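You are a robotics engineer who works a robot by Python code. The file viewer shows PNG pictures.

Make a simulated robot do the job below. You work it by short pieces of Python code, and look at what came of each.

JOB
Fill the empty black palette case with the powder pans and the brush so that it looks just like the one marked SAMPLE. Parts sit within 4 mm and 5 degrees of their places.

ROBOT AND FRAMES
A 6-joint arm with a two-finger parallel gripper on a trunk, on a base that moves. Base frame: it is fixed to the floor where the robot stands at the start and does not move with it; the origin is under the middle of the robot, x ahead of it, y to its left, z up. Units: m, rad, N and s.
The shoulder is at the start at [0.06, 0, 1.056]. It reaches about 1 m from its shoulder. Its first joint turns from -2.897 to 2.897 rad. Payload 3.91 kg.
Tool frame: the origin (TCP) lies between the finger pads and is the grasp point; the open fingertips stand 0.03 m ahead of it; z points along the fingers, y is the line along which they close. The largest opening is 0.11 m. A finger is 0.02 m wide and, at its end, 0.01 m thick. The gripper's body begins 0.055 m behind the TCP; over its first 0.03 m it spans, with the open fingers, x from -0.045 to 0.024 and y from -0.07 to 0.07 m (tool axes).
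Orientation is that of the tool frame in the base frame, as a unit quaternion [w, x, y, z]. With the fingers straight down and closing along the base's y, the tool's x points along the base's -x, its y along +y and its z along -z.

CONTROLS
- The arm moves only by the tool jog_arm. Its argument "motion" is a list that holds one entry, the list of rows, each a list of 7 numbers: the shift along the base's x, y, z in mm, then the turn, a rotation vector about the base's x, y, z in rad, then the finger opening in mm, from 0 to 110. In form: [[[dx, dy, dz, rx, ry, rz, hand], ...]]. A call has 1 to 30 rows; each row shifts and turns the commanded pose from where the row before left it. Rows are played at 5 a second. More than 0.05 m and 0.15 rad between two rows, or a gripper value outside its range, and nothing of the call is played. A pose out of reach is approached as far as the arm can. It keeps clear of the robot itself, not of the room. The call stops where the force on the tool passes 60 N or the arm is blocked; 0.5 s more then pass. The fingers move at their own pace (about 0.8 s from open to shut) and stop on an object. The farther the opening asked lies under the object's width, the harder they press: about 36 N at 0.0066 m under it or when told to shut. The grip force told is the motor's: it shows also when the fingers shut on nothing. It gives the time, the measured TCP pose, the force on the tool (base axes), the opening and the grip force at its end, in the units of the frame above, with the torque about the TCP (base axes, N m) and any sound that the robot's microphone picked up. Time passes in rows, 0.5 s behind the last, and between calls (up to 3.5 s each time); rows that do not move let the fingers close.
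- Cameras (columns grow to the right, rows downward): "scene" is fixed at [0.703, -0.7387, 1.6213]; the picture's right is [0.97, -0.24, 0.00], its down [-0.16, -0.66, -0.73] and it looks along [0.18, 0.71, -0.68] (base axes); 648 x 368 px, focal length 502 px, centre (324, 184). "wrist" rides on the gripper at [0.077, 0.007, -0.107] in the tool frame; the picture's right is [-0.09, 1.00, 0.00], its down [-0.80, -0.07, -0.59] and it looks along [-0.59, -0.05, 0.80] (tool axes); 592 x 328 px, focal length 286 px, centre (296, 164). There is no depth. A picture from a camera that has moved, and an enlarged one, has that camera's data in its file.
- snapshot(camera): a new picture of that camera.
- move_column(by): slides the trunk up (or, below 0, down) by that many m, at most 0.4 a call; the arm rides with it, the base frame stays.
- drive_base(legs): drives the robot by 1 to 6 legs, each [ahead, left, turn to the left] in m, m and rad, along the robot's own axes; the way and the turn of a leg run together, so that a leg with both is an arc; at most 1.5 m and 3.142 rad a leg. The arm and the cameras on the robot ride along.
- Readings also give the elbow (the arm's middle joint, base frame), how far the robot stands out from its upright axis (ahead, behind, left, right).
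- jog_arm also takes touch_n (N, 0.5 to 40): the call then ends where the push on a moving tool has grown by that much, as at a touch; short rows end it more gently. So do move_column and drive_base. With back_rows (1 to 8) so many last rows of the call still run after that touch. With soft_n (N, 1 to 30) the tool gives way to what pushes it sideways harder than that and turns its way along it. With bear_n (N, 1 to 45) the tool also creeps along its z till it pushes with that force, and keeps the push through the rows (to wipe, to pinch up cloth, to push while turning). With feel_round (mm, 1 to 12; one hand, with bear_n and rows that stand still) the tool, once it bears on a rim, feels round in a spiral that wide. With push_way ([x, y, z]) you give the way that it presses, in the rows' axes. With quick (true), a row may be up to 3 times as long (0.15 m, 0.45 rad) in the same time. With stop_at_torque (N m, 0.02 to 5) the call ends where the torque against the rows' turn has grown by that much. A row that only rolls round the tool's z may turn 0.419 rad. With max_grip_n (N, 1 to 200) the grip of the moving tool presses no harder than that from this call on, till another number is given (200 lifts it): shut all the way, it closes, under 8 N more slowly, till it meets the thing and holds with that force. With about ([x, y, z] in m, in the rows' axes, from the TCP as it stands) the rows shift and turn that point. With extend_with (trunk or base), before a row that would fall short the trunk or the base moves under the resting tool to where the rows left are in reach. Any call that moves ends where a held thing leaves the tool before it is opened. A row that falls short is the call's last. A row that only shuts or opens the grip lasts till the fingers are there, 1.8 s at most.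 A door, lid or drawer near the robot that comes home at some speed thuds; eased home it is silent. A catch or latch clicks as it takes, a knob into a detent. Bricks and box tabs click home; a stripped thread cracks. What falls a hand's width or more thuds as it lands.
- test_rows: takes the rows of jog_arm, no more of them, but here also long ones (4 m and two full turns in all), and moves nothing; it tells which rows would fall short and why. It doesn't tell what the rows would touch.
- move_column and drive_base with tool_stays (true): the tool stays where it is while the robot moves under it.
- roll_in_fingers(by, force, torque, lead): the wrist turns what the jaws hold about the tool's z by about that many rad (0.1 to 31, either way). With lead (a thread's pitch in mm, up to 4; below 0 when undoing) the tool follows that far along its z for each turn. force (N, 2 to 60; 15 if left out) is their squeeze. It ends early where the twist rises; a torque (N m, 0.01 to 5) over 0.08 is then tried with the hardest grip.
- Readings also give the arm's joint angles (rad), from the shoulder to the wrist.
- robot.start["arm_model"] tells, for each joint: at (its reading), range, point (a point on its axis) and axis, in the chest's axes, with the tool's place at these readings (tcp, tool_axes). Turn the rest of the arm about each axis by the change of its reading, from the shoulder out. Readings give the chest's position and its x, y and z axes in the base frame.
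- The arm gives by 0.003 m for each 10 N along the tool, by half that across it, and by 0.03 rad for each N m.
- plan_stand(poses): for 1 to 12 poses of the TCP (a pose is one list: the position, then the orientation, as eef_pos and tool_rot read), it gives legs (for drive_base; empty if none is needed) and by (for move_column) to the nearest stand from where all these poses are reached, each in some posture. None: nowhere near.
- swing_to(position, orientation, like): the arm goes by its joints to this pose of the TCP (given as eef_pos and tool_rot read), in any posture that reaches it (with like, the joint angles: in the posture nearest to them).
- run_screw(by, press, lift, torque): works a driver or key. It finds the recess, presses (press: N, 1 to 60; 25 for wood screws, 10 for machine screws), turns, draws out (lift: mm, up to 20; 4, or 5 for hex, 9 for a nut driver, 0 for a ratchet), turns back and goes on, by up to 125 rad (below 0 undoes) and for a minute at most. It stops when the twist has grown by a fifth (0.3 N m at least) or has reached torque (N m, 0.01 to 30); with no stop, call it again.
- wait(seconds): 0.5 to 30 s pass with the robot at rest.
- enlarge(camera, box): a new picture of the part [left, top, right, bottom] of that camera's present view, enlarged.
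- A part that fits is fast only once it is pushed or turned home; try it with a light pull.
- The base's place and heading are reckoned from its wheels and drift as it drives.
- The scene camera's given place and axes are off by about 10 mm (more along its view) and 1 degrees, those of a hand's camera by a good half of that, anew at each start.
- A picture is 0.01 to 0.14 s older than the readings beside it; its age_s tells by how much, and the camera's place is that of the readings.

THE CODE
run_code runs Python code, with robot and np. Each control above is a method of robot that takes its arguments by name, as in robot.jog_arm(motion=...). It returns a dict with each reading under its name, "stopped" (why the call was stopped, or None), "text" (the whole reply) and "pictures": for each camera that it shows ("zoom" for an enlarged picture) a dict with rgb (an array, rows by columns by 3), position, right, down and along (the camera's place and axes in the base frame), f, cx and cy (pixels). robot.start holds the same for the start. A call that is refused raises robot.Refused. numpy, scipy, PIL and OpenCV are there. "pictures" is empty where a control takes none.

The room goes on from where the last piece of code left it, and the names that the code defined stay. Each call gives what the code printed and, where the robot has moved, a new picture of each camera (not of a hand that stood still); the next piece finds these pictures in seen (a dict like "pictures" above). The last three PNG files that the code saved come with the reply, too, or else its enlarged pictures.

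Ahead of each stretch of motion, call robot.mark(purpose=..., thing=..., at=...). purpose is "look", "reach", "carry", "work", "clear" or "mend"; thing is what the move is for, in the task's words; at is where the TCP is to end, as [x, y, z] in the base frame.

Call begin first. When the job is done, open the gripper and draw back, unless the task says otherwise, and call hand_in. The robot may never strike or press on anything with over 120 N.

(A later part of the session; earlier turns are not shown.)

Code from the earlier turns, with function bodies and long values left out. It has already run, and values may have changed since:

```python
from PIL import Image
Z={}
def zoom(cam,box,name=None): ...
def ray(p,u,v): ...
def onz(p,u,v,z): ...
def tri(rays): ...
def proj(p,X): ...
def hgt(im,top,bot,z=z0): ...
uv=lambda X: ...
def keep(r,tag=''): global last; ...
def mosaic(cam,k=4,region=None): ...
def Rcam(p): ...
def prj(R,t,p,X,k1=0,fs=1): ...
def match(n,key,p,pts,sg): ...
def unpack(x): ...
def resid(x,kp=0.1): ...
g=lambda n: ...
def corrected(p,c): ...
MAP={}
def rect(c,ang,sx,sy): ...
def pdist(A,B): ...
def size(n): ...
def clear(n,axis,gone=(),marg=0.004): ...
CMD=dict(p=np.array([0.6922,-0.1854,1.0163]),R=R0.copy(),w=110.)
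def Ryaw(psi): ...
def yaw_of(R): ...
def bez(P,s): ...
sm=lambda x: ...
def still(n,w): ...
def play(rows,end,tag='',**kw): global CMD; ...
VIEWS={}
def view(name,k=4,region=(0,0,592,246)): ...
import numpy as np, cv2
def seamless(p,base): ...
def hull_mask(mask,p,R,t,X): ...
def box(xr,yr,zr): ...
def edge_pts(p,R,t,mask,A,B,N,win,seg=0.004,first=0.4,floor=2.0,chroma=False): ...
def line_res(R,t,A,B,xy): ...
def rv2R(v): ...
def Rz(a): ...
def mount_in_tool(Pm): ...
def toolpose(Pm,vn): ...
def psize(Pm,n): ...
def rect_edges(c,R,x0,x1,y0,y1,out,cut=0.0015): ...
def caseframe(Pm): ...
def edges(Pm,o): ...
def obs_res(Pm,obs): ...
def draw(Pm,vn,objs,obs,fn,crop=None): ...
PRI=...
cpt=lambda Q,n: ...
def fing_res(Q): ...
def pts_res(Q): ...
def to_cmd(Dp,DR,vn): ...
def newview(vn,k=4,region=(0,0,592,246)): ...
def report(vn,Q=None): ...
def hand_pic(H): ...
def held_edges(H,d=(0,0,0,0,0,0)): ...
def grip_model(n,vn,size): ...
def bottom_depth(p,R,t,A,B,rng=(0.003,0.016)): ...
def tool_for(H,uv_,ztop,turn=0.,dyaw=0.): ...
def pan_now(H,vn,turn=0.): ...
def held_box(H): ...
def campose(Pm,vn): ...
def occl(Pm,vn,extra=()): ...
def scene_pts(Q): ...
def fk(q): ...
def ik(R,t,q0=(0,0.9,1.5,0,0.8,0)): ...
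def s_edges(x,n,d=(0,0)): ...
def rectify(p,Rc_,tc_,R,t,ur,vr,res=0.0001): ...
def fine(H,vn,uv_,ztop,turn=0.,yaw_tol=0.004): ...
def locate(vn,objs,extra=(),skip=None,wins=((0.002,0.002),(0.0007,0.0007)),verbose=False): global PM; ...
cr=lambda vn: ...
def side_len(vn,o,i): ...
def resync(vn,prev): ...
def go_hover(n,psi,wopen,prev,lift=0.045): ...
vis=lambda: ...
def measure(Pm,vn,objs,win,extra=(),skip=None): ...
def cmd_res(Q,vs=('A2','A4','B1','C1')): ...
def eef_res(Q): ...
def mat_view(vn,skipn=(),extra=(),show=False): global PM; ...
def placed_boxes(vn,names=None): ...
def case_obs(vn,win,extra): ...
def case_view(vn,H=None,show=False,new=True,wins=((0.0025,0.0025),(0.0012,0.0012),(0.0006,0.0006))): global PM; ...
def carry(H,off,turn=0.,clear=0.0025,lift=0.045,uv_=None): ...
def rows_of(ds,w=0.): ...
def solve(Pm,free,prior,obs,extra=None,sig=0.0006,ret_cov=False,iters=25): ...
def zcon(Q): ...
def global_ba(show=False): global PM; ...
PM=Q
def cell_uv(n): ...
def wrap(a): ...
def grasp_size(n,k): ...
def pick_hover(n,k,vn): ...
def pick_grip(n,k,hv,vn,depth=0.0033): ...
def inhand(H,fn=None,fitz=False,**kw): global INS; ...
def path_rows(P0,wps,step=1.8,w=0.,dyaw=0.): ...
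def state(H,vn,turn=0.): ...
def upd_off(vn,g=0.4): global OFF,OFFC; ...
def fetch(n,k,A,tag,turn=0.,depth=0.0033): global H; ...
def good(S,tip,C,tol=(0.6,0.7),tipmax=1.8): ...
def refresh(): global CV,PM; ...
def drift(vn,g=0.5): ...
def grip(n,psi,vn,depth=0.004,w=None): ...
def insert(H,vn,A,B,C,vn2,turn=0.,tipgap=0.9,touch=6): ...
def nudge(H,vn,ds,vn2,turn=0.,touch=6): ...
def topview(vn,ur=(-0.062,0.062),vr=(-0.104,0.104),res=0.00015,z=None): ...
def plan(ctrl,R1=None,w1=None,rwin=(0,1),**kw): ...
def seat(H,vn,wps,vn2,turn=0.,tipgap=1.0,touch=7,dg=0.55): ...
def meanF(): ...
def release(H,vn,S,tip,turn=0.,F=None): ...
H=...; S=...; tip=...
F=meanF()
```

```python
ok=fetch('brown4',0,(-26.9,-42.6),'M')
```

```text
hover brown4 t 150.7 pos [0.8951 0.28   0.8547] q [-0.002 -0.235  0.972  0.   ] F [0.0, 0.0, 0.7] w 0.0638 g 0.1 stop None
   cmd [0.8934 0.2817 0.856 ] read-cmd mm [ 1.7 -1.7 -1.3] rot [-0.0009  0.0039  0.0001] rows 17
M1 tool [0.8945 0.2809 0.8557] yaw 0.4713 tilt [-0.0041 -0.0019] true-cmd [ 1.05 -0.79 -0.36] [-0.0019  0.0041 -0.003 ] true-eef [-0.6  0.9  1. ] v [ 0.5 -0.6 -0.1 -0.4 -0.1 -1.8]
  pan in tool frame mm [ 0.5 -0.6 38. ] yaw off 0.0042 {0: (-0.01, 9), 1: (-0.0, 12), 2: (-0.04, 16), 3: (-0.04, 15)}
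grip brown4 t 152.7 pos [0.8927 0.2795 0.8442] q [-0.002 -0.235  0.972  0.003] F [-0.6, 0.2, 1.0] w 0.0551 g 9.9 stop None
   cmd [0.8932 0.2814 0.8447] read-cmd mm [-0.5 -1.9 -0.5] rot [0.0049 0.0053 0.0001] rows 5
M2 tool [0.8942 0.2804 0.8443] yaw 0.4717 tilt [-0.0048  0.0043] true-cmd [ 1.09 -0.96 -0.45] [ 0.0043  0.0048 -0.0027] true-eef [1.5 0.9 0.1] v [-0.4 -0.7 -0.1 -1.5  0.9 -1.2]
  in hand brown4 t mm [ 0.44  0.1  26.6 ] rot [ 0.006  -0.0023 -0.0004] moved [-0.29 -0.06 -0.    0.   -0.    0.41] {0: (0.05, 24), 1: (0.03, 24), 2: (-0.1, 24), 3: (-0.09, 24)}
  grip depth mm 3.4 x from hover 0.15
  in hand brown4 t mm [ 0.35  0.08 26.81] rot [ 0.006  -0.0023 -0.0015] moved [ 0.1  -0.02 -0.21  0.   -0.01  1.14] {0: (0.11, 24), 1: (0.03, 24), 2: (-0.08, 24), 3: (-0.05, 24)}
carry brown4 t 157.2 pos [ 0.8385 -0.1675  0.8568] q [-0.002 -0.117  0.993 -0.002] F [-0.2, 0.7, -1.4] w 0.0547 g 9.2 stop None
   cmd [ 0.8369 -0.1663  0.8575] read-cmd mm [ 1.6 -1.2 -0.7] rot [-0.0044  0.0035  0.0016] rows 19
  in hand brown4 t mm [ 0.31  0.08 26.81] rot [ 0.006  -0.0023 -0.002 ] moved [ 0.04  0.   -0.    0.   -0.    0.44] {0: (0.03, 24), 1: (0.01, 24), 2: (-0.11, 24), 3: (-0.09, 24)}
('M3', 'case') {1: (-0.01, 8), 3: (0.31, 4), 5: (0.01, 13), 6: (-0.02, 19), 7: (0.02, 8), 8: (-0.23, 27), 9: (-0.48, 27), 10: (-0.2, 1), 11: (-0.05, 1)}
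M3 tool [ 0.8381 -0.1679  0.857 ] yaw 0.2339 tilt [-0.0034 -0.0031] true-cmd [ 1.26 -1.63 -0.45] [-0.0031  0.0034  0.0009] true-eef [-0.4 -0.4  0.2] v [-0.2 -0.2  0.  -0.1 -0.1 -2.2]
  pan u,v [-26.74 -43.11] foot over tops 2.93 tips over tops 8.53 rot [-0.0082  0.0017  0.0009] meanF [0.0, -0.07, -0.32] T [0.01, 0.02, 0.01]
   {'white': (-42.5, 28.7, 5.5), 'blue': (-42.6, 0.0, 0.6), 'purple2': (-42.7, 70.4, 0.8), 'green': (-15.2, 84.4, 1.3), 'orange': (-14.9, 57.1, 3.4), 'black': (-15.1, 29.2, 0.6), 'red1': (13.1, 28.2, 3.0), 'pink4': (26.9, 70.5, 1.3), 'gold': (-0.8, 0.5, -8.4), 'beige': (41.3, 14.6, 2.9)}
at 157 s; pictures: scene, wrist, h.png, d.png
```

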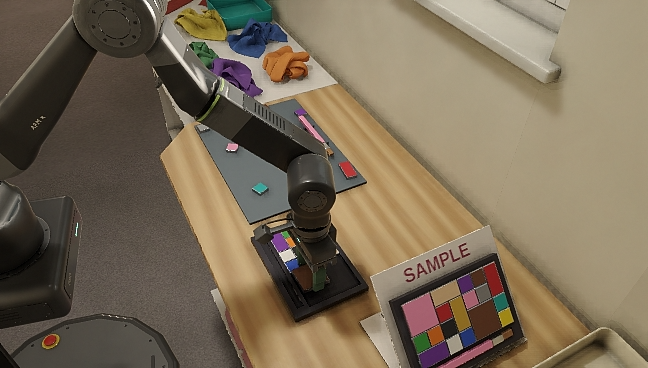

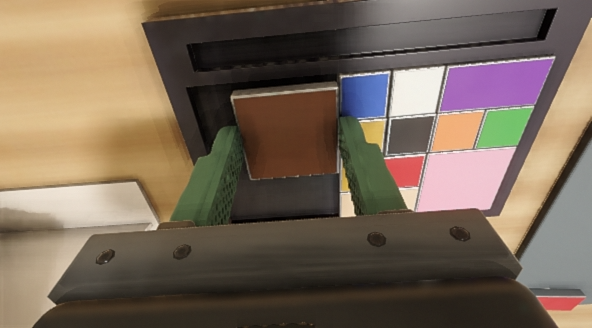

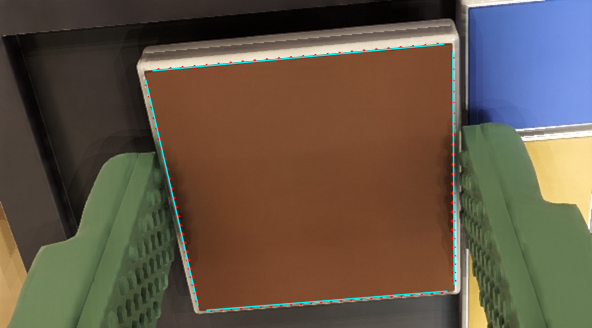

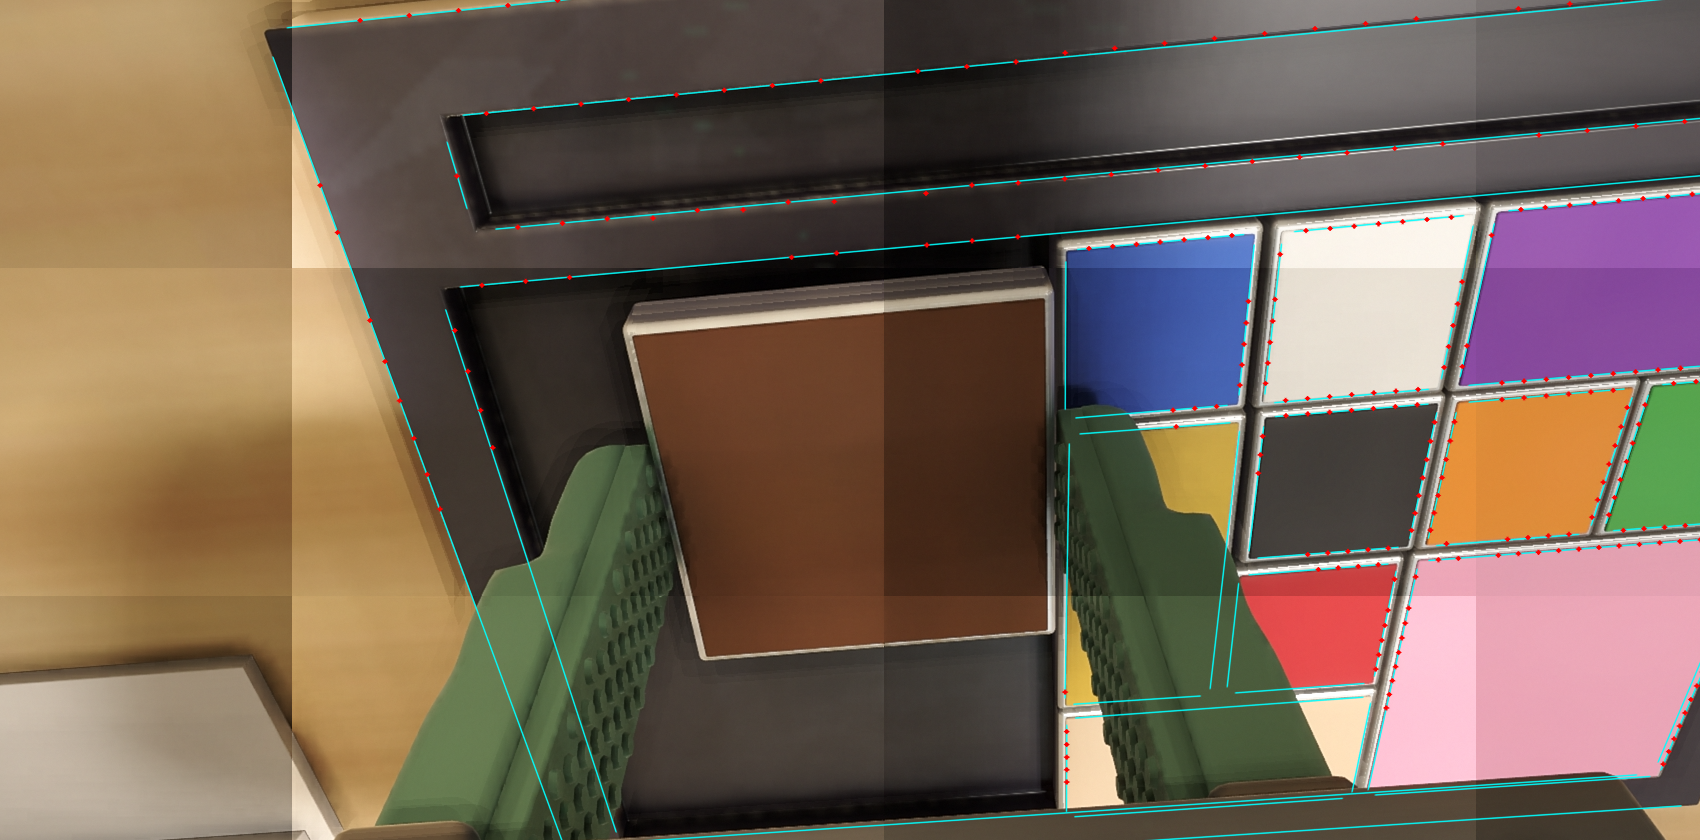

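```python
H,S,tip=seat(H,'M3',[(-26.8,-42.8,0.9),(-26.8,-42.7,-1.3),(-26.8,-41.7,-2.8,1),(-26.9,-40.8,-4.0,1),(-27.6,-40.7,None,1),(-28.4,-40.7,None,1),(-28.9,-40.7,None,1)],'M4',dg=0.45)
F=meanF();print(F)
if good(S,tip,(-28.3,-41.0),(0.8,0.9),2.0):
    F[0]=F[0] if F[0]>2.5 else 0
    ob=release(H,'M5',S,tip,F=F)
```

```text
pan u,v [-26.74 -43.11] foot over tops 2.93 tips over tops 8.53 rot [-0.0082  0.0017  0.0009] meanF [0.0, -0.07, -0.32] T [0.01, 0.02, 0.01]
insert brown4 t 159.6 pos [ 0.8361 -0.1644  0.8504] q [-0.001 -0.117  0.993 -0.002] F [0.9, -0.3, -0.9] w 0.0547 g 8.9 stop None
   cmd [ 0.8343 -0.1646  0.8499] read-cmd mm [1.8 0.2 0.5] rot [-0.0042  0.0015  0.0016] rows 11
  in hand brown4 t mm [ 0.3   0.06 26.81] rot [ 0.006  -0.0023 -0.0017] moved [ 0.   -0.03 -0.    0.   -0.   -0.24] {0: (0.03, 24), 1: (0.01, 24), 2: (-0.1, 24), 3: (-0.11, 24)}
('M4', 'case') {1: (0.03, 4), 3: (0.28, 4), 5: (0.02, 17), 6: (-0.04, 17), 7: (0.02, 9), 8: (-0.26, 26), 9: (-0.45, 27), 10: (-0.17, 1), 11: (-0.05, 1)}
M4 tool [ 0.8356 -0.1653  0.85  ] yaw 0.2327 tilt [-0.0012 -0.0034] true-cmd [ 1.27 -0.73  0.06] [-0.0034  0.0012 -0.0002] true-eef [-0.5 -0.9 -0.4] v [ 0.5 -0.3  0.1  0.6 -1.6 -0.5]
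  pan u,v [-28.57 -39.98] foot over tops -4.13 tips over tops 1.48 rot [-0.009  -0.0003 -0.0005] meanF [0.91, -0.63, -0.4] T [-0.02, 0.03, -0.02]
   {'white': (-42.5, 29.3, 2.2), 'blue': (-42.6, 0.2, 1.0), 'purple2': (-42.6, 70.4, 0.5), 'green': (-15.1, 84.3, 1.4), 'orange': (-14.9, 57.1, 1.9), 'black': (-15.0, 29.3, -2.8), 'red1': (13.1, 28.9, -5.1), 'pink4': (27.0, 70.6, -2.3), 'gold': (-0.7, 1.5, -5.7), 'beige': (41.4, 14.6, 0.5)}
[ 0.7383 -0.8246 -0.4   ]
at 160 s; pictures: scene, wrist, wz1.png
```

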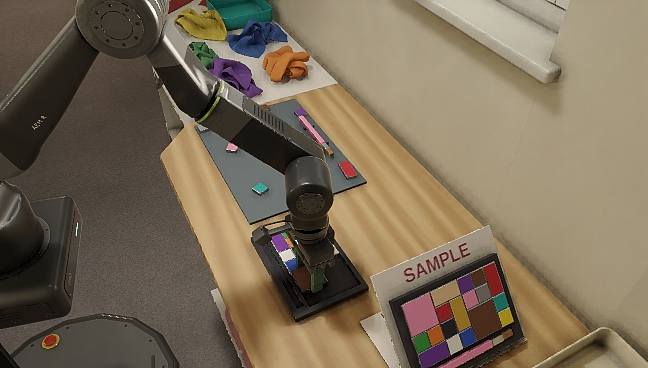

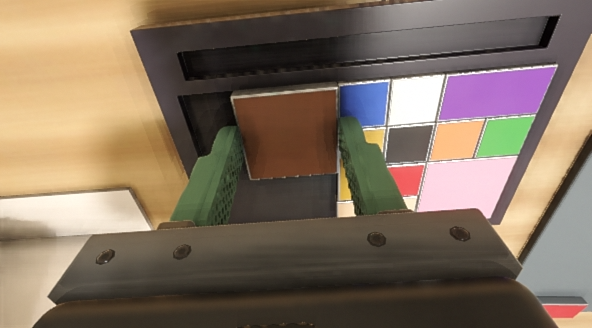

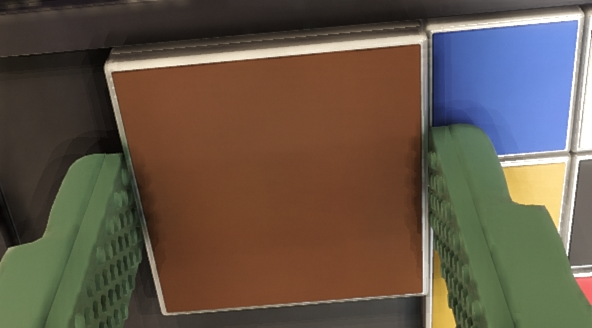

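```python
PM['@blue']=np.array([-0.0426,0.0015,0.]);PRI['@blue']=(PM['@blue'].copy(),np.array([.0007,.0007,.015]))
ob=release(H,'M5',S,tip,F=np.array([0,-0.85,0]))
ok=fetch('pink1',0,(14.4,-28.0),'N')
```

```text
ease [ 0.   -0.51  0.  ]
release brown4 t 160.9 pos [ 0.8351 -0.1674  0.8502] q [-0.001 -0.116  0.993 -0.002] F [0.2, -1.1, 1.2] w 0.0598 g 0.0 stop None
   cmd [ 0.8344 -0.1651  0.8499] read-cmd mm [ 0.7 -2.3  0.3] rot [-0.0042  0.0015 -0.0004] rows 5
('M5', 'case') {1: (0.03, 4), 3: (0.29, 3), 5: (0.02, 17), 6: (-0.01, 17), 7: (0.02, 7), 8: (-0.6, 20), 9: (-0.4, 27), 10: (-0.23, 1), 11: (-0.04, 1)}
M5 tool [ 0.8349 -0.1668  0.8502] yaw 0.2318 tilt [-0.0009 -0.002 ] true-cmd [ 0.52 -1.71  0.3 ] [-0.002   0.0009 -0.0012] true-eef [-0.2  0.6  0. ] v [ 0.4 -0.6 -0.8 -0.9 -0.4 -1.6]
('M5', 'case') {1: (0.01, 6), 3: (0.31, 3), 5: (0.0, 20), 6: (-0.03, 17), 7: (0.0, 8), 8: (-0.19, 25), 9: (-0.47, 27), 10: (-0.18, 1), 11: (-0.06, 1)}
M5 tool [ 0.8349 -0.1668  0.8501] yaw 0.2328 tilt [-0.0017 -0.0016] true-cmd [ 0.55 -1.74  0.19] [-0.0016  0.0017 -0.0002] true-eef [-0.2  0.6 -0.1] v [ 0.5 -0.8 -0.8 -0.5  0.4 -0.6]
  placed brown4 [-28.39 -40.8    0.76] nominal [-28. -42.] {0: (0.07, 15), 1: (0.03, 15), 2: (0.02, 15), 3: (0.01, 15)}
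   {'white': (-42.6, 29.2, 2.9), 'blue': (-42.7, 1.4, 1.0), 'purple2': (-42.7, 70.4, 1.5), 'green': (-15.2, 84.3, 1.3), 'orange': (-14.9, 57.1, 2.3), 'black': (-15.1, 29.3, -2.0), 'red1': (13.0, 28.9, -1.9), 'pink4': (26.9, 70.6, -2.2), 'gold': (-1.0, 1.4, -4.8), 'beige': (41.3, 14.6, 0.1), 'brown4': (-28.4, -40.8, 0.8)}
hover pink1 t 165.6 pos [0.7398 0.2738 0.8562] q [-0.001  0.195  0.981 -0.001] F [0.2, -0.7, -0.4] w 0.0358 g 0.0 stop None
   cmd [0.7395 0.2757 0.8559] read-cmd mm [ 0.3 -1.9  0.3] rot [-0.0016  0.0024  0.0035] rows 19
N1 tool [0.7401 0.2742 0.8561] yaw -0.3948 tilt [-0.0018  0.0007] true-cmd [ 0.62 -1.47  0.14] [0.0007 0.0018 0.0012] true-eef [ 0.3  0.4 -0.1] v [ 0.5 -0.4  0.  -0.4  0.6 -0.8]
  pan in tool frame mm [-0.1 -0.1 38.4] yaw off -0.0023 {0: (0.03, 6), 1: (0.01, 6), 2: (-0.02, 7), 3: (-0.02, 7)}
grip pink1 t 167.8 pos [0.7408 0.2738 0.8442] q [-0.003  0.195  0.981 -0.001] F [-0.2, -1.1, 0.7] w 0.0269 g 10.2 stop None
   cmd [0.7393 0.2757 0.8445] read-cmd mm [ 1.5 -1.9 -0.3] rot [-0.0008  0.0063  0.0035] rows 5
N2 tool [0.7405 0.2744 0.8444] yaw -0.3955 tilt [-0.0048 -0.0003] true-cmd [ 1.19 -1.3  -0.04] [-0.0003  0.0048  0.0005] true-eef [-0.3  0.6  0.2] v [ 0.4 -0.5 -0.1 -0.1 -0.4 -0.8]
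  in hand pink1 t mm [ 0.24  0.08 26.73] rot [-0.0021 -0.0043  0.0026] moved [-0.07 -0.08  0.    0.   -0.   -2.65] {0: (0.06, 10), 1: (0.04, 10), 2: (-0.02, 10), 3: (-0.01, 10)}
  grip depth mm 3.27 x from hover 0.17
  in hand pink1 t mm [ 0.31  0.08 26.6 ] rot [-0.0021 -0.0043  0.0032] moved [-0.07  0.01  0.13  0.   -0.   -0.55] {0: (0.04, 10), 1: (0.03, 10), 2: (-0.02, 10), 3: (-0.02, 10)}
carry pink1 t 172.5 pos [ 0.8741 -0.1453  0.8574] q [-0.001 -0.119  0.993 -0.001] F [-0.7, -0.6, 0.0] w 0.0269 g 9.1 stop None
   cmd [ 0.8737 -0.1422  0.857 ] read-cmd mm [ 0.4 -3.1  0.4] rot [-0.0022  0.0017  0.0008] rows 19
  in hand pink1 t mm [ 0.24  0.09 26.6 ] rot [-0.0021 -0.0043  0.0024] moved [ 0.08  0.01  0.   -0.   -0.    0.79] {0: (0.05, 10), 1: (0.03, 10), 2: (-0.01, 10), 3: (-0.02, 10)}
N3 tool [ 0.874  -0.1446  0.8566] yaw 0.2364 tilt [-0.0046 -0.0019] true-cmd [ 0.32 -2.4  -0.38] [-0.0019  0.0046 -0.0013] true-eef [-0.1  0.7 -0.8] v [ 0.2 -0.2 -0.6  0.1  1.4 -1.3]
  pan u,v [ 13.63 -28.73] foot over tops 2.74 tips over tops 8.14 rot [ 0.0014  0.0006 -0.001 ] meanF [-0.06, -0.21, -0.18] T [0.02, 0.01, -0.01]
   {'white': (-42.7, 29.3, 0.3), 'blue': (-42.5, 1.4, 1.3), 'purple2': (-42.6, 70.4, 0.8), 'green': (-15.1, 84.3, 0.7), 'orange': (-15.0, 56.8, 2.0), 'black': (-15.0, 29.3, -2.3), 'red1': (13.1, 28.9, -7.1), 'pink4': (26.9, 70.6, -2.9), 'gold': (-0.9, 1.6, -15.1), 'beige': (41.3, 14.8, 4.0), 'brown4': (-28.2, -40.8, -0.0)}
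at 172 s; pictures: scene, wrist, top.png, h.png, d.png
```

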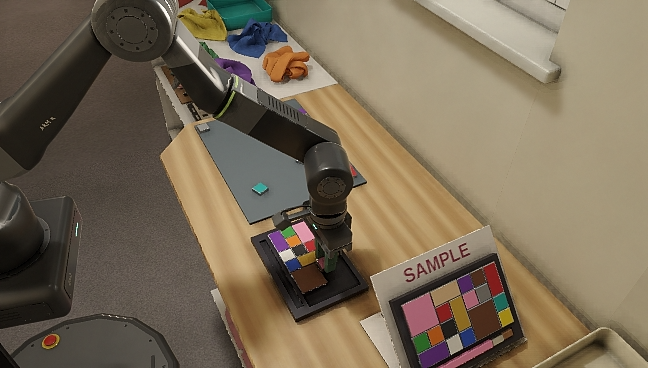

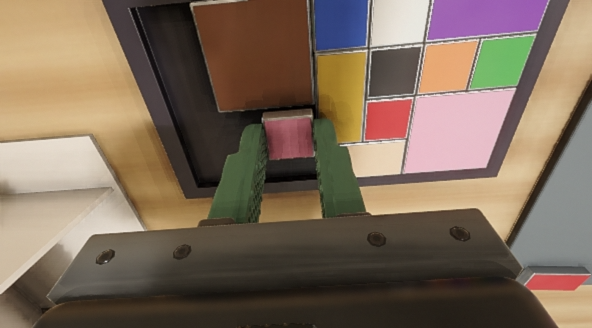

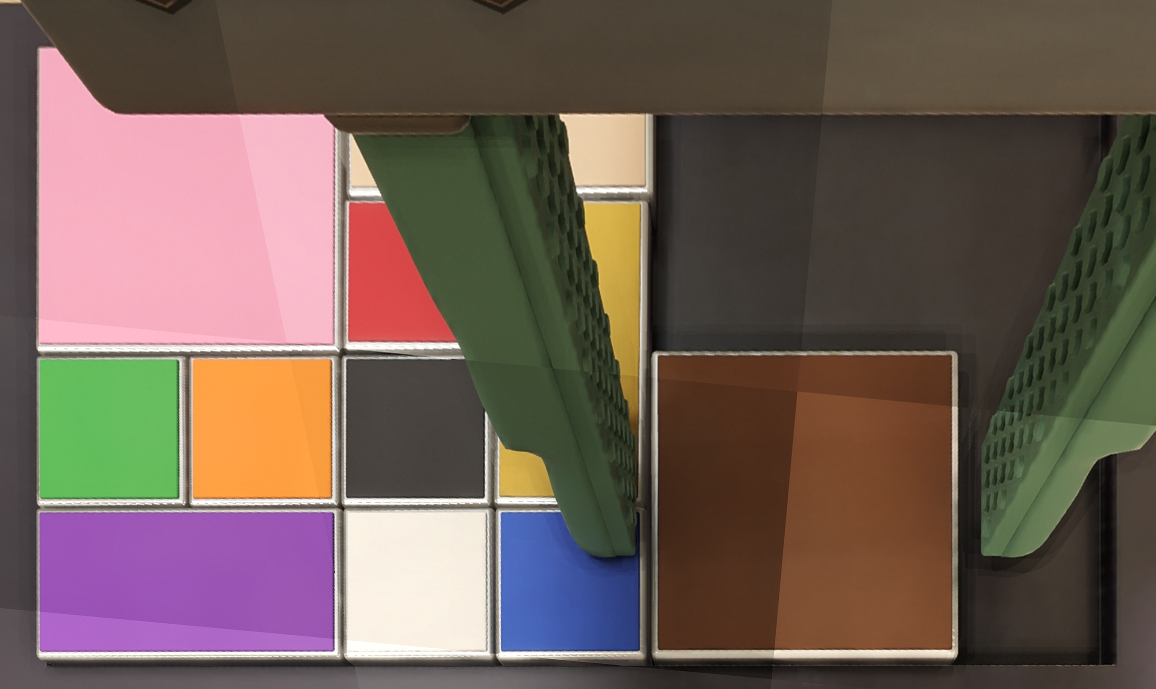

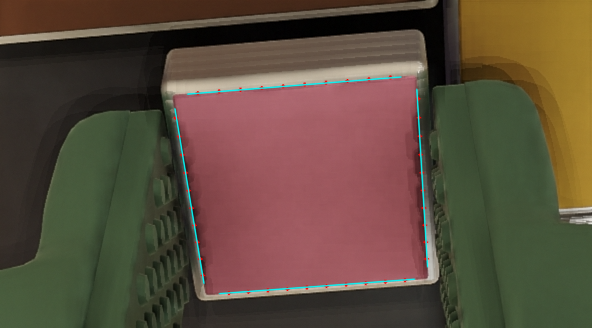

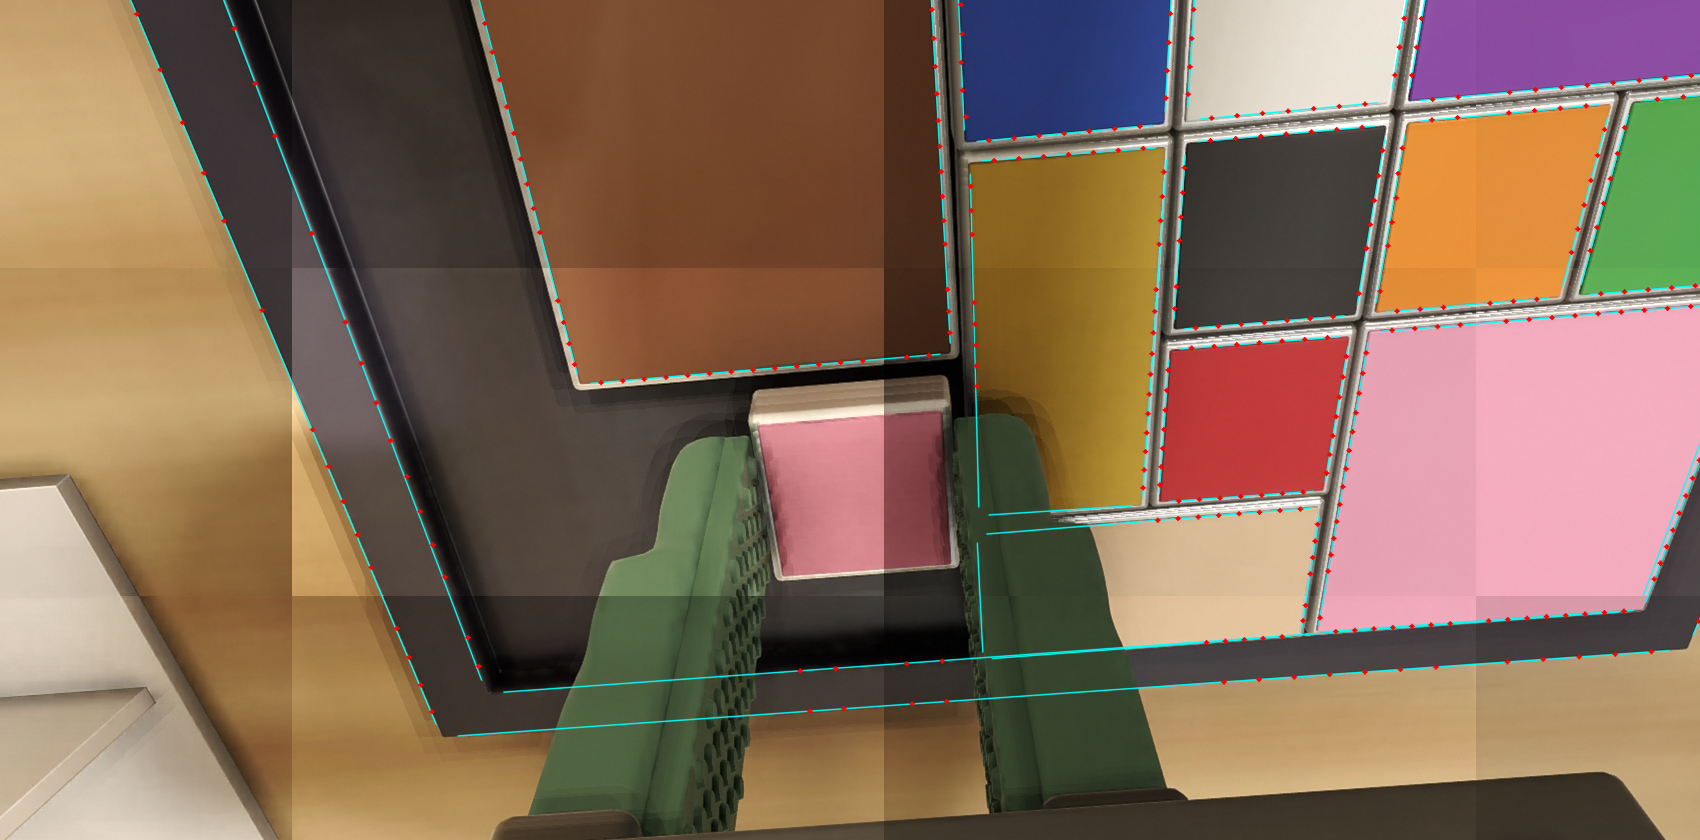

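```python
H,S,tip=seat(H,'N3',[(14.6,-28.3,0.9),(14.6,-28.2,-1.3),(14.4,-27.7,-2.8,1),(13.9,-27.3,-4.0,1),(13.3,-27.3,None,1),(12.9,-27.3,None,1)],'N4',dg=0.4)
F=meanF();print(F)
if good(S,tip,(13.4,-27.3),(0.9,1.1),2.0):
    F[0]=F[0] if F[0]>2.5 else 0
    ob=release(H,'N5',S,tip,F=F)
```

```text
pan u,v [ 13.63 -28.73] foot over tops 2.74 tips over tops 8.14 rot [ 0.0014  0.0006 -0.001 ] meanF [-0.06, -0.21, -0.18] T [0.02, 0.01, -0.01]
insert pink1 t 174.6 pos [ 0.8727 -0.1428  0.8501] q [-0.001 -0.119  0.993 -0.001] F [0.4, 0.3, 0.9] w 0.0269 g 9.9 stop None
   cmd [ 0.8724 -0.1413  0.8498] read-cmd mm [ 0.3 -1.5  0.3] rot [-0.0022  0.0017  0.0008] rows 10
  in hand pink1 t mm [ 0.24  0.09 26.6 ] rot [-0.0021 -0.0043  0.0024] moved [ 0.    0.    0.   -0.   -0.    0.03] {0: (0.04, 10), 1: (0.03, 10), 2: (-0.01, 10), 3: (-0.01, 10)}
N4 tool [ 0.8732 -0.1426  0.8494] yaw 0.2364 tilt [-0.0041 -0.0017] true-cmd [ 0.73 -1.31 -0.4 ] [-0.0017  0.0041 -0.0014] true-eef [ 0.5  0.2 -0.7] v [ 0.6  0.1  0.6 -0.4  1.9 -0. ]
  pan u,v [ 13.31 -26.56] foot over tops -4.49 tips over tops 0.91 rot [ 0.0015  0.0001 -0.001 ] meanF [-0.35, -0.04, -0.04] T [0.0, -0.03, -0.02]
   {'white': (-42.7, 29.2, 1.1), 'blue': (-42.5, 1.4, 2.5), 'purple2': (-42.6, 70.4, 0.8), 'green': (-15.1, 84.3, 1.0), 'orange': (-15.0, 56.8, 2.9), 'black': (-15.0, 29.3, -2.2), 'red1': (13.1, 28.8, -7.0), 'pink4': (27.0, 70.6, 0.1), 'gold': (-0.9, 1.6, -15.8), 'beige': (41.2, 15.2, -6.8), 'brown4': (-28.3, -40.8, 0.7)}
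[-0.3497  0.0426 -0.04  ]
release pink1 t 175.8 pos [ 0.8727 -0.143   0.8503] q [-0.002 -0.119  0.993 -0.001] F [0.3, 0.1, 0.8] w 0.0329 g 0.1 stop None
   cmd [ 0.8724 -0.1413  0.8498] read-cmd mm [ 0.3 -1.7  0.5] rot [-0.0025  0.0037  0.0008] rows 3
N5 tool [ 0.8729 -0.1427  0.8497] yaw 0.2357 tilt [-0.0039 -0.0014] true-cmd [ 0.49 -1.45 -0.05] [-0.0014  0.0039 -0.0021] true-eef [ 0.2  0.3 -0.6] v [ 0.3  0.1  0.7 -0.5  0.7 -0.8]
('N5', '@beige') {0: (0.01, 3), 1: (0.01, 6), 2: (0.02, 5), 3: (0.43, 4)}
N5 tool [ 0.873  -0.1427  0.8497] yaw 0.2358 tilt [-0.0044 -0.0014] true-cmd [ 0.58 -1.43 -0.13] [-0.0014  0.0044 -0.0019] true-eef [ 0.3  0.3 -0.6] v [ 0.4  0.1  0.6 -0.4  1.1 -0.6]
  placed pink1 [ 13.52 -26.61  -0.14] nominal [ 14. -28.] {0: (-0.29, 6), 1: (-0.04, 6), 2: (-0.01, 7), 3: (-0.24, 7)}
   {'white': (-42.6, 29.2, -0.8), 'blue': (-42.6, 1.5, 1.5), 'purple2': (-42.6, 70.4, 0.4), 'green': (-15.2, 84.3, 0.6), 'orange': (-15.1, 56.8, 2.5), 'black': (-15.1, 29.3, -2.5), 'red1': (13.0, 28.8, -7.7), 'pink4': (26.9, 70.6, -0.3), 'gold': (-1.0, 1.7, -13.6), 'beige': (41.1, 15.1, -8.9), 'brown4': (-28.4, -40.7, -0.3), 'pink1': (13.5, -26.6, -0.1)}
at 176 s; pictures: scene, wrist, wz1.png, top.png
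```

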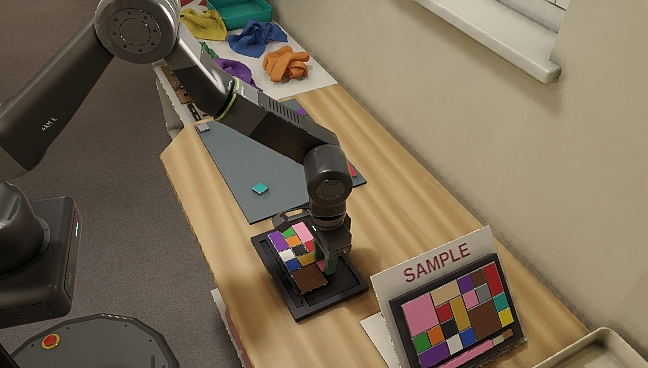

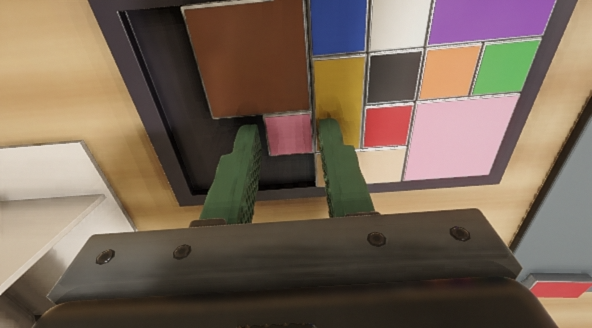

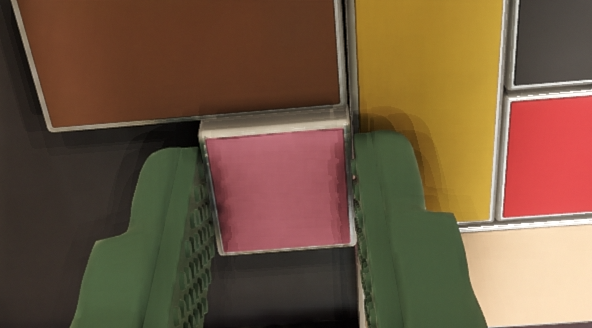

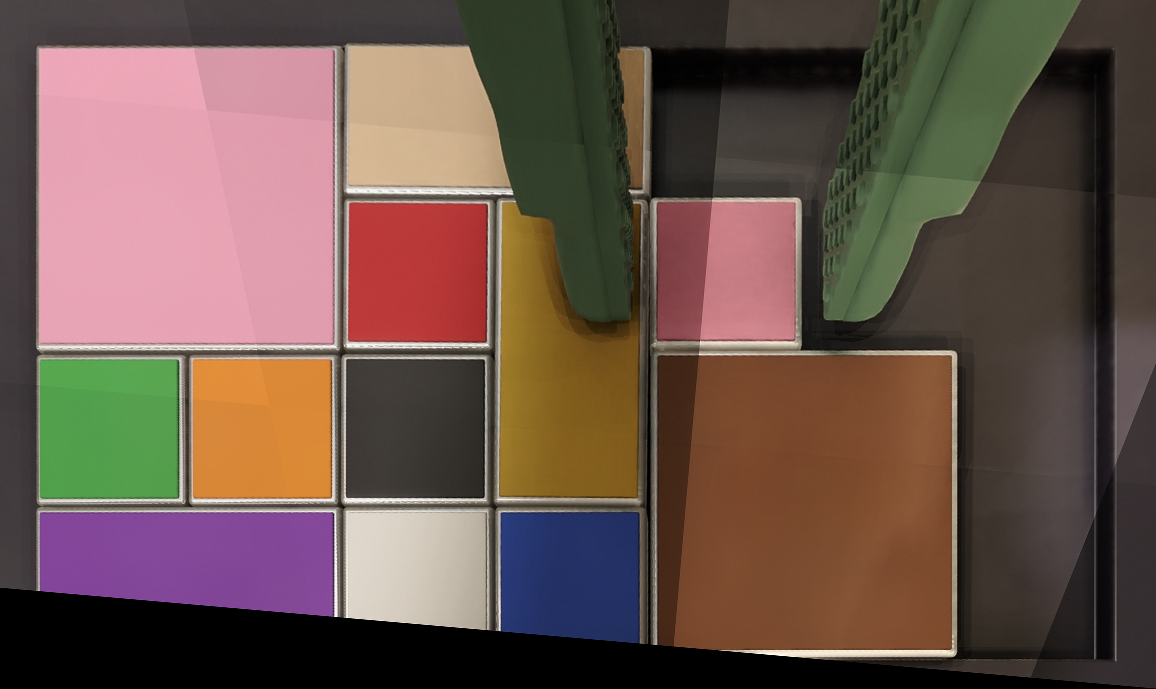

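```python
ok=fetch('gray',0,(14.7,-55.8),'O')
```

```text
hover gray t 181.2 pos [0.6768 0.3766 0.8558] q [-0.002 -0.139  0.99   0.002] F [0.6, 0.2, -0.6] w 0.0357 g 0.0 stop None
   cmd [0.6747 0.3781 0.8559] read-cmd mm [ 2.1 -1.5 -0.1] rot [0.0034 0.0045 0.0006] rows 23
O1 tool [0.6764 0.3772 0.8559] yaw 0.2787 tilt [-0.0052  0.004 ] true-cmd [ 1.73 -0.94  0.06] [0.004  0.0052 0.0004] true-eef [-0.4  0.6  0.1] v [ 0.5 -0.2  0.5 -0.2 -1.  -0.2]
  pan in tool frame mm [ 1.3 -0.7 38.2] yaw off -0.0007 {0: (0.01, 6), 1: (0.01, 6), 2: (-0.02, 7), 3: (-0.02, 7)}
grip gray t 183.4 pos [0.675  0.3774 0.8446] q [ 0.    -0.141  0.99  -0.001] F [-0.5, 0.0, 0.2] w 0.0273 g 9.1 stop None
   cmd [0.674  0.3776 0.8444] read-cmd mm [ 1.  -0.2  0.2] rot [-0.002  -0.0003  0.0046] rows 5
O2 tool [0.6746 0.3773 0.8448] yaw 0.2796 tilt [ 0.     -0.0002] true-cmd [ 0.59 -0.31  0.35] [-0.0002 -0.      0.0012] true-eef [-0.4 -0.1  0.2] v [ 0.5 -0.3 -0.8 -0.5  0.1 -0.3]
  in hand gray t mm [-0.56  0.08 27.11] rot [-0.0002 -0.     -0.0012] moved [ 0.23 -0.08 -0.   -0.    0.    1.18] {0: (-0.0, 11), 1: (-0.0, 11), 2: (-0.05, 11), 3: (-0.04, 11)}
  grip depth mm 2.89 x from hover -0.33
  in hand gray t mm [-0.56  0.08 27.11] rot [-0.0002 -0.     -0.0012] moved [-0.   -0.01 -0.    0.    0.   -0.02] {0: (-0.0, 11), 1: (-0.01, 11), 2: (-0.04, 11), 3: (-0.05, 11)}
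carry gray t 188.9 pos [ 0.8822 -0.1715  0.8555] q [-0.002 -0.119  0.993 -0.001] F [0.2, -0.5, 0.0] w 0.0273 g 9.3 stop None
   cmd [ 0.8796 -0.1697  0.8574] read-cmd mm [ 2.6 -1.8 -1.9] rot [-0.0025  0.0037  0.0052] rows 24
  in hand gray t mm [-0.61  0.08 27.11] rot [-0.0002 -0.     -0.0017] moved [ 0.05  0.   -0.    0.   -0.    0.58] {0: (0.0, 11), 1: (0.0, 11), 2: (-0.04, 11), 3: (-0.04, 11)}
O3 tool [ 0.8814 -0.171   0.8566] yaw 0.2365 tilt [-0.0033 -0.0012] true-cmd [ 1.85 -1.3  -0.75] [-0.0012  0.0034  0.0031] true-eef [-0.8  0.5  1.1] v [ 0.8 -0.9  0.9 -0.3  0.6 -1. ]
  pan u,v [ 15.56 -56.15] foot over tops 2.24 tips over tops 8.15 rot [-0.0002  0.0035  0.0032] meanF [0.02, -0.23, -0.36] T [0.02, 0.02, 0.0]
   {'white': (-42.2, 29.2, 8.1), 'blue': (-42.6, 1.4, 0.4), 'purple2': (-42.6, 70.4, 0.0), 'green': (-15.1, 84.3, 0.2), 'orange': (-15.1, 56.8, 1.8), 'black': (-15.0, 29.3, -2.7), 'red1': (13.0, 28.8, -7.9), 'pink4': (26.9, 70.6, -0.1), 'gold': (-0.9, 1.5, -9.0), 'beige': (41.1, 15.0, -10.7), 'brown4': (-28.3, -40.8, 0.8), 'pink1': (13.6, -26.6, -0.4)}
at 189 s; pictures: scene, wrist, h.png, d.png
```

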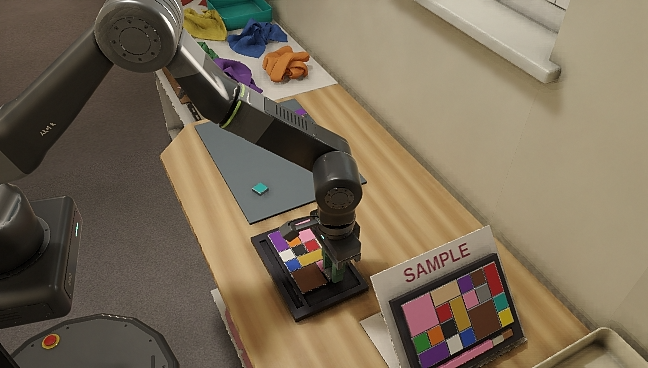

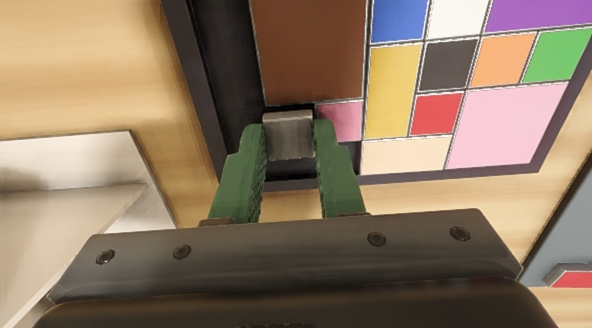

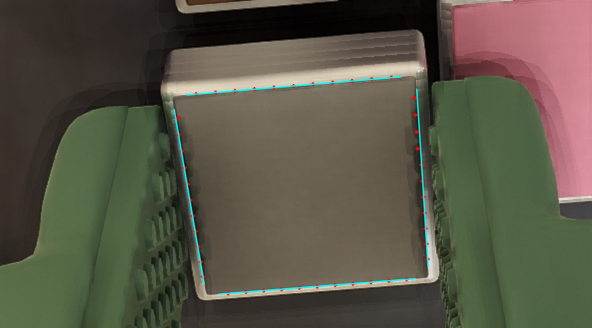

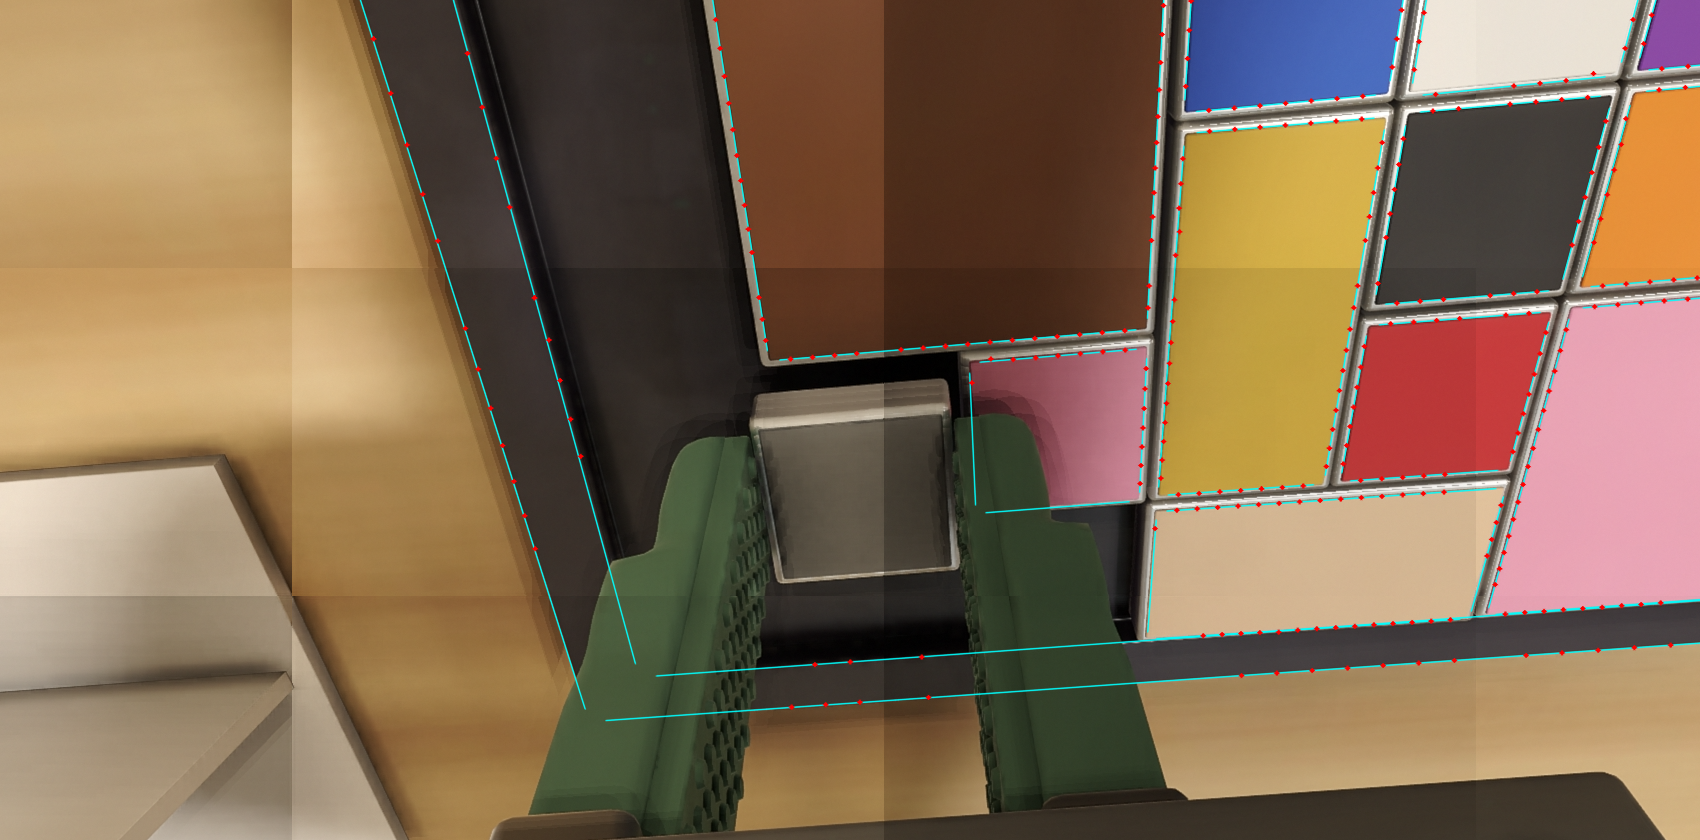

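```python
H,S,tip=seat(H,'O3',[(14.9,-55.9,0.6,1),(14.8,-55.8,-1.3),(14.4,-55.5,-2.8,1),(13.9,-55.2,-4.2,1),(13.3,-55.2,None,1),(12.9,-55.2,None,1)],'O4',dg=0.4)
F=meanF();print(F)
if good(S,tip,(13.4,-55.2),(0.9,1.1),2.0):
    F[0]=F[0] if F[0]>2.5 else 0
    ob=release(H,'O5',S,tip,F=F)
Z['brs']=zoom('scene',[270,103,360,160],'sz')
```

```text
pan u,v [ 15.56 -56.15] foot over tops 2.24 tips over tops 8.15 rot [-0.0002  0.0035  0.0032] meanF [0.02, -0.23, -0.36] T [0.02, 0.02, 0.0]
insert gray t 191.1 pos [ 0.8788 -0.1711  0.8498] q [-0.001 -0.119  0.993 -0.001] F [0.1, 0.3, -0.3] w 0.0273 g 8.7 stop None
   cmd [ 0.877  -0.1695  0.85  ] read-cmd mm [ 1.8 -1.6 -0.2] rot [-0.0022  0.0018  0.0052] rows 9
  in hand gray t mm [-0.6   0.08 27.11] rot [-0.0002 -0.     -0.0017] moved [-0.    0.   -0.    0.    0.   -0.04] {0: (-0.0, 11), 1: (-0.0, 11), 2: (-0.04, 11), 3: (-0.04, 11)}
O4 tool [ 0.8788 -0.1711  0.85  ] yaw 0.237 tilt [-0.0031 -0.0006] true-cmd [ 1.81 -1.63 -0.07] [-0.0006  0.0031  0.0036] true-eef [0.  0.  0.2] v [ 0.4 -0.3  0.5 -0.9  1.5 -0.8]
  pan u,v [ 13.06 -55.6 ] foot over tops -4.45 tips over tops 1.46 rot [0.0003 0.0032 0.0036] meanF [0.44, 0.16, -0.2] T [0.01, -0.01, -0.02]
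   {'white': (-42.1, 29.1, 7.3), 'blue': (-42.5, 1.4, 0.7), 'purple2': (-42.5, 70.3, 0.5), 'green': (-15.1, 84.3, 0.6), 'orange': (-15.0, 56.8, 0.8), 'black': (-15.0, 29.3, -2.3), 'red1': (13.1, 28.8, -7.5), 'pink4': (27.0, 70.6, -0.1), 'gold': (-0.9, 1.4, -9.0), 'beige': (41.2, 15.0, -9.6), 'brown4': (-28.5, -40.8, 0.7), 'pink1': (13.7, -26.7, 1.5)}
[ 0.4652  0.0531 -0.2   ]
release gray t 192.0 pos [ 0.8786 -0.1714  0.8499] q [-0.002 -0.119  0.993 -0.001] F [0.6, -0.3, -0.3] w 0.0327 g 0.1 stop None
   cmd [ 0.877  -0.1695  0.85  ] read-cmd mm [ 1.6 -1.9 -0.1] rot [-0.0025  0.0037  0.0052] rows 3
O5 tool [ 0.8784 -0.1715  0.8503] yaw 0.2363 tilt [-0.0023 -0.0004] true-cmd [ 1.38 -2.01  0.26] [-0.0004  0.0023  0.003 ] true-eef [-0.2 -0.1  0.4] v [-0.1 -0.3  0.6 -1.3 -0.6 -1.4]
O5 tool [ 0.8787 -0.1714  0.8501] yaw 0.237 tilt [-0.004  -0.0001] true-cmd [ 1.63 -1.94  0.09] [-0.0001  0.004   0.0037] true-eef [ 0.1 -0.   0.2] v [ 0.4 -0.3  0.5 -0.9  1.2 -0.7]
  placed gray [ 13.17 -55.7  -12.39] nominal [ 14. -56.] {0: (0.01, 6), 1: (0.01, 6), 2: (-0.0, 7), 3: (-0.0, 7)}
   {'white': (-42.1, 29.1, 8.1), 'blue': (-42.5, 1.3, 0.8), 'purple2': (-42.6, 70.3, 0.6), 'green': (-15.1, 84.3, 2.0), 'orange': (-15.1, 56.8, 0.9), 'black': (-15.0, 29.2, -2.1), 'red1': (13.1, 28.8, -7.3), 'pink4': (26.9, 70.6, 0.1), 'gold': (-0.9, 1.4, -9.0), 'beige': (41.2, 15.0, -9.5), 'brown4': (-28.5, -40.9, 0.7), 'pink1': (13.7, -26.7, 1.4), 'gray': (13.2, -55.7, -12.4)}
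at 192 s; pictures: scene, wrist, wz1.png, top.png, sz.png
```

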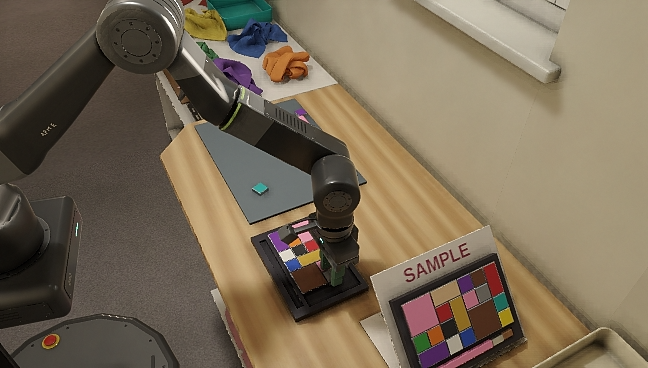

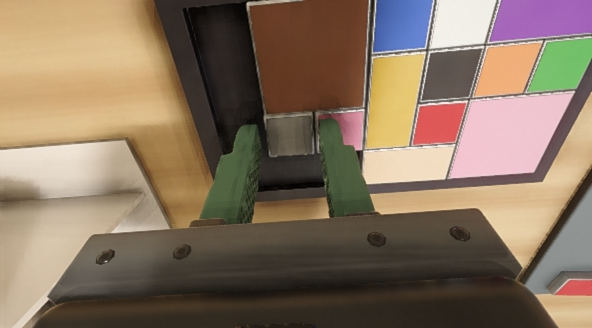

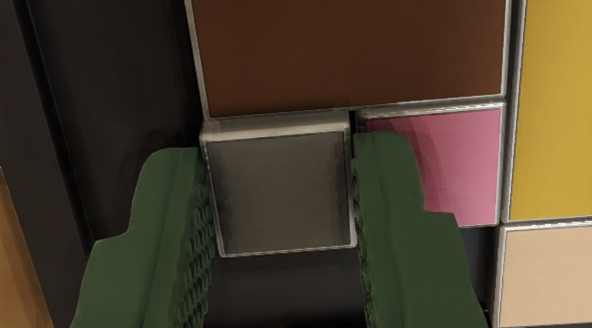

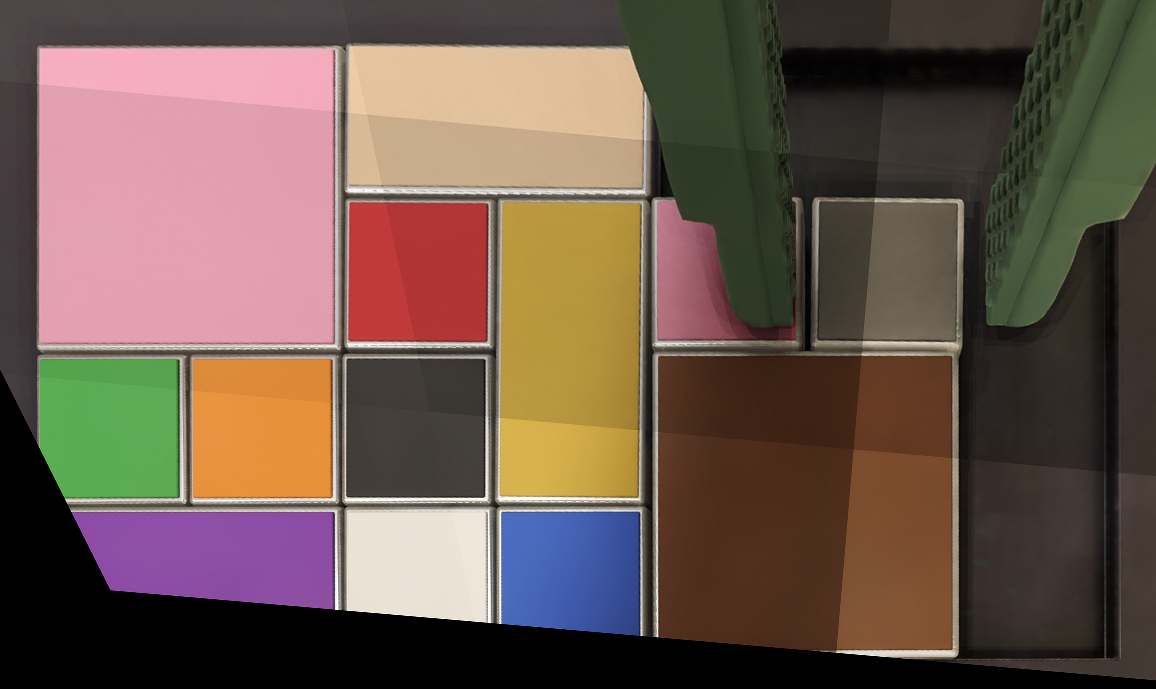

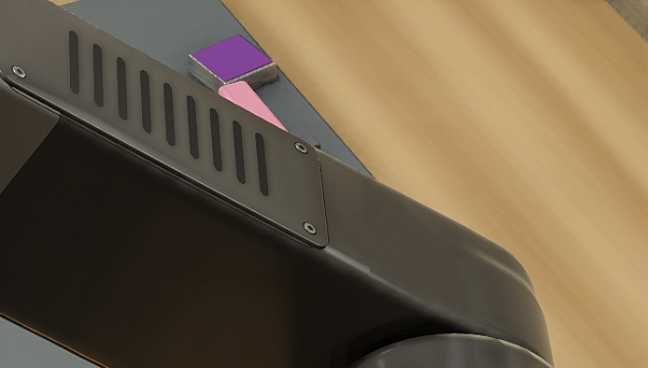

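```python
for v,fn in (('M1','b1.png'),('G1','b2.png'),('I1','b3.png')):
    Image.fromarray(VIEWS[v]['rgb']).resize((1184,492),Image.LANCZOS).save(fn)
print(robot.test_rows(motion=[[[*((np.r_[PM['purple1'][:2],0.87]-CMD['p'])*1000),0,0,float(PM['purple1'][2]-np.pi/2-yaw_of(CMD['R'])),36]]])['text'])
```

```text
every row is in reach
at 192 s; pictures: scene, wrist, b1.png, b2.png, b3.png
```

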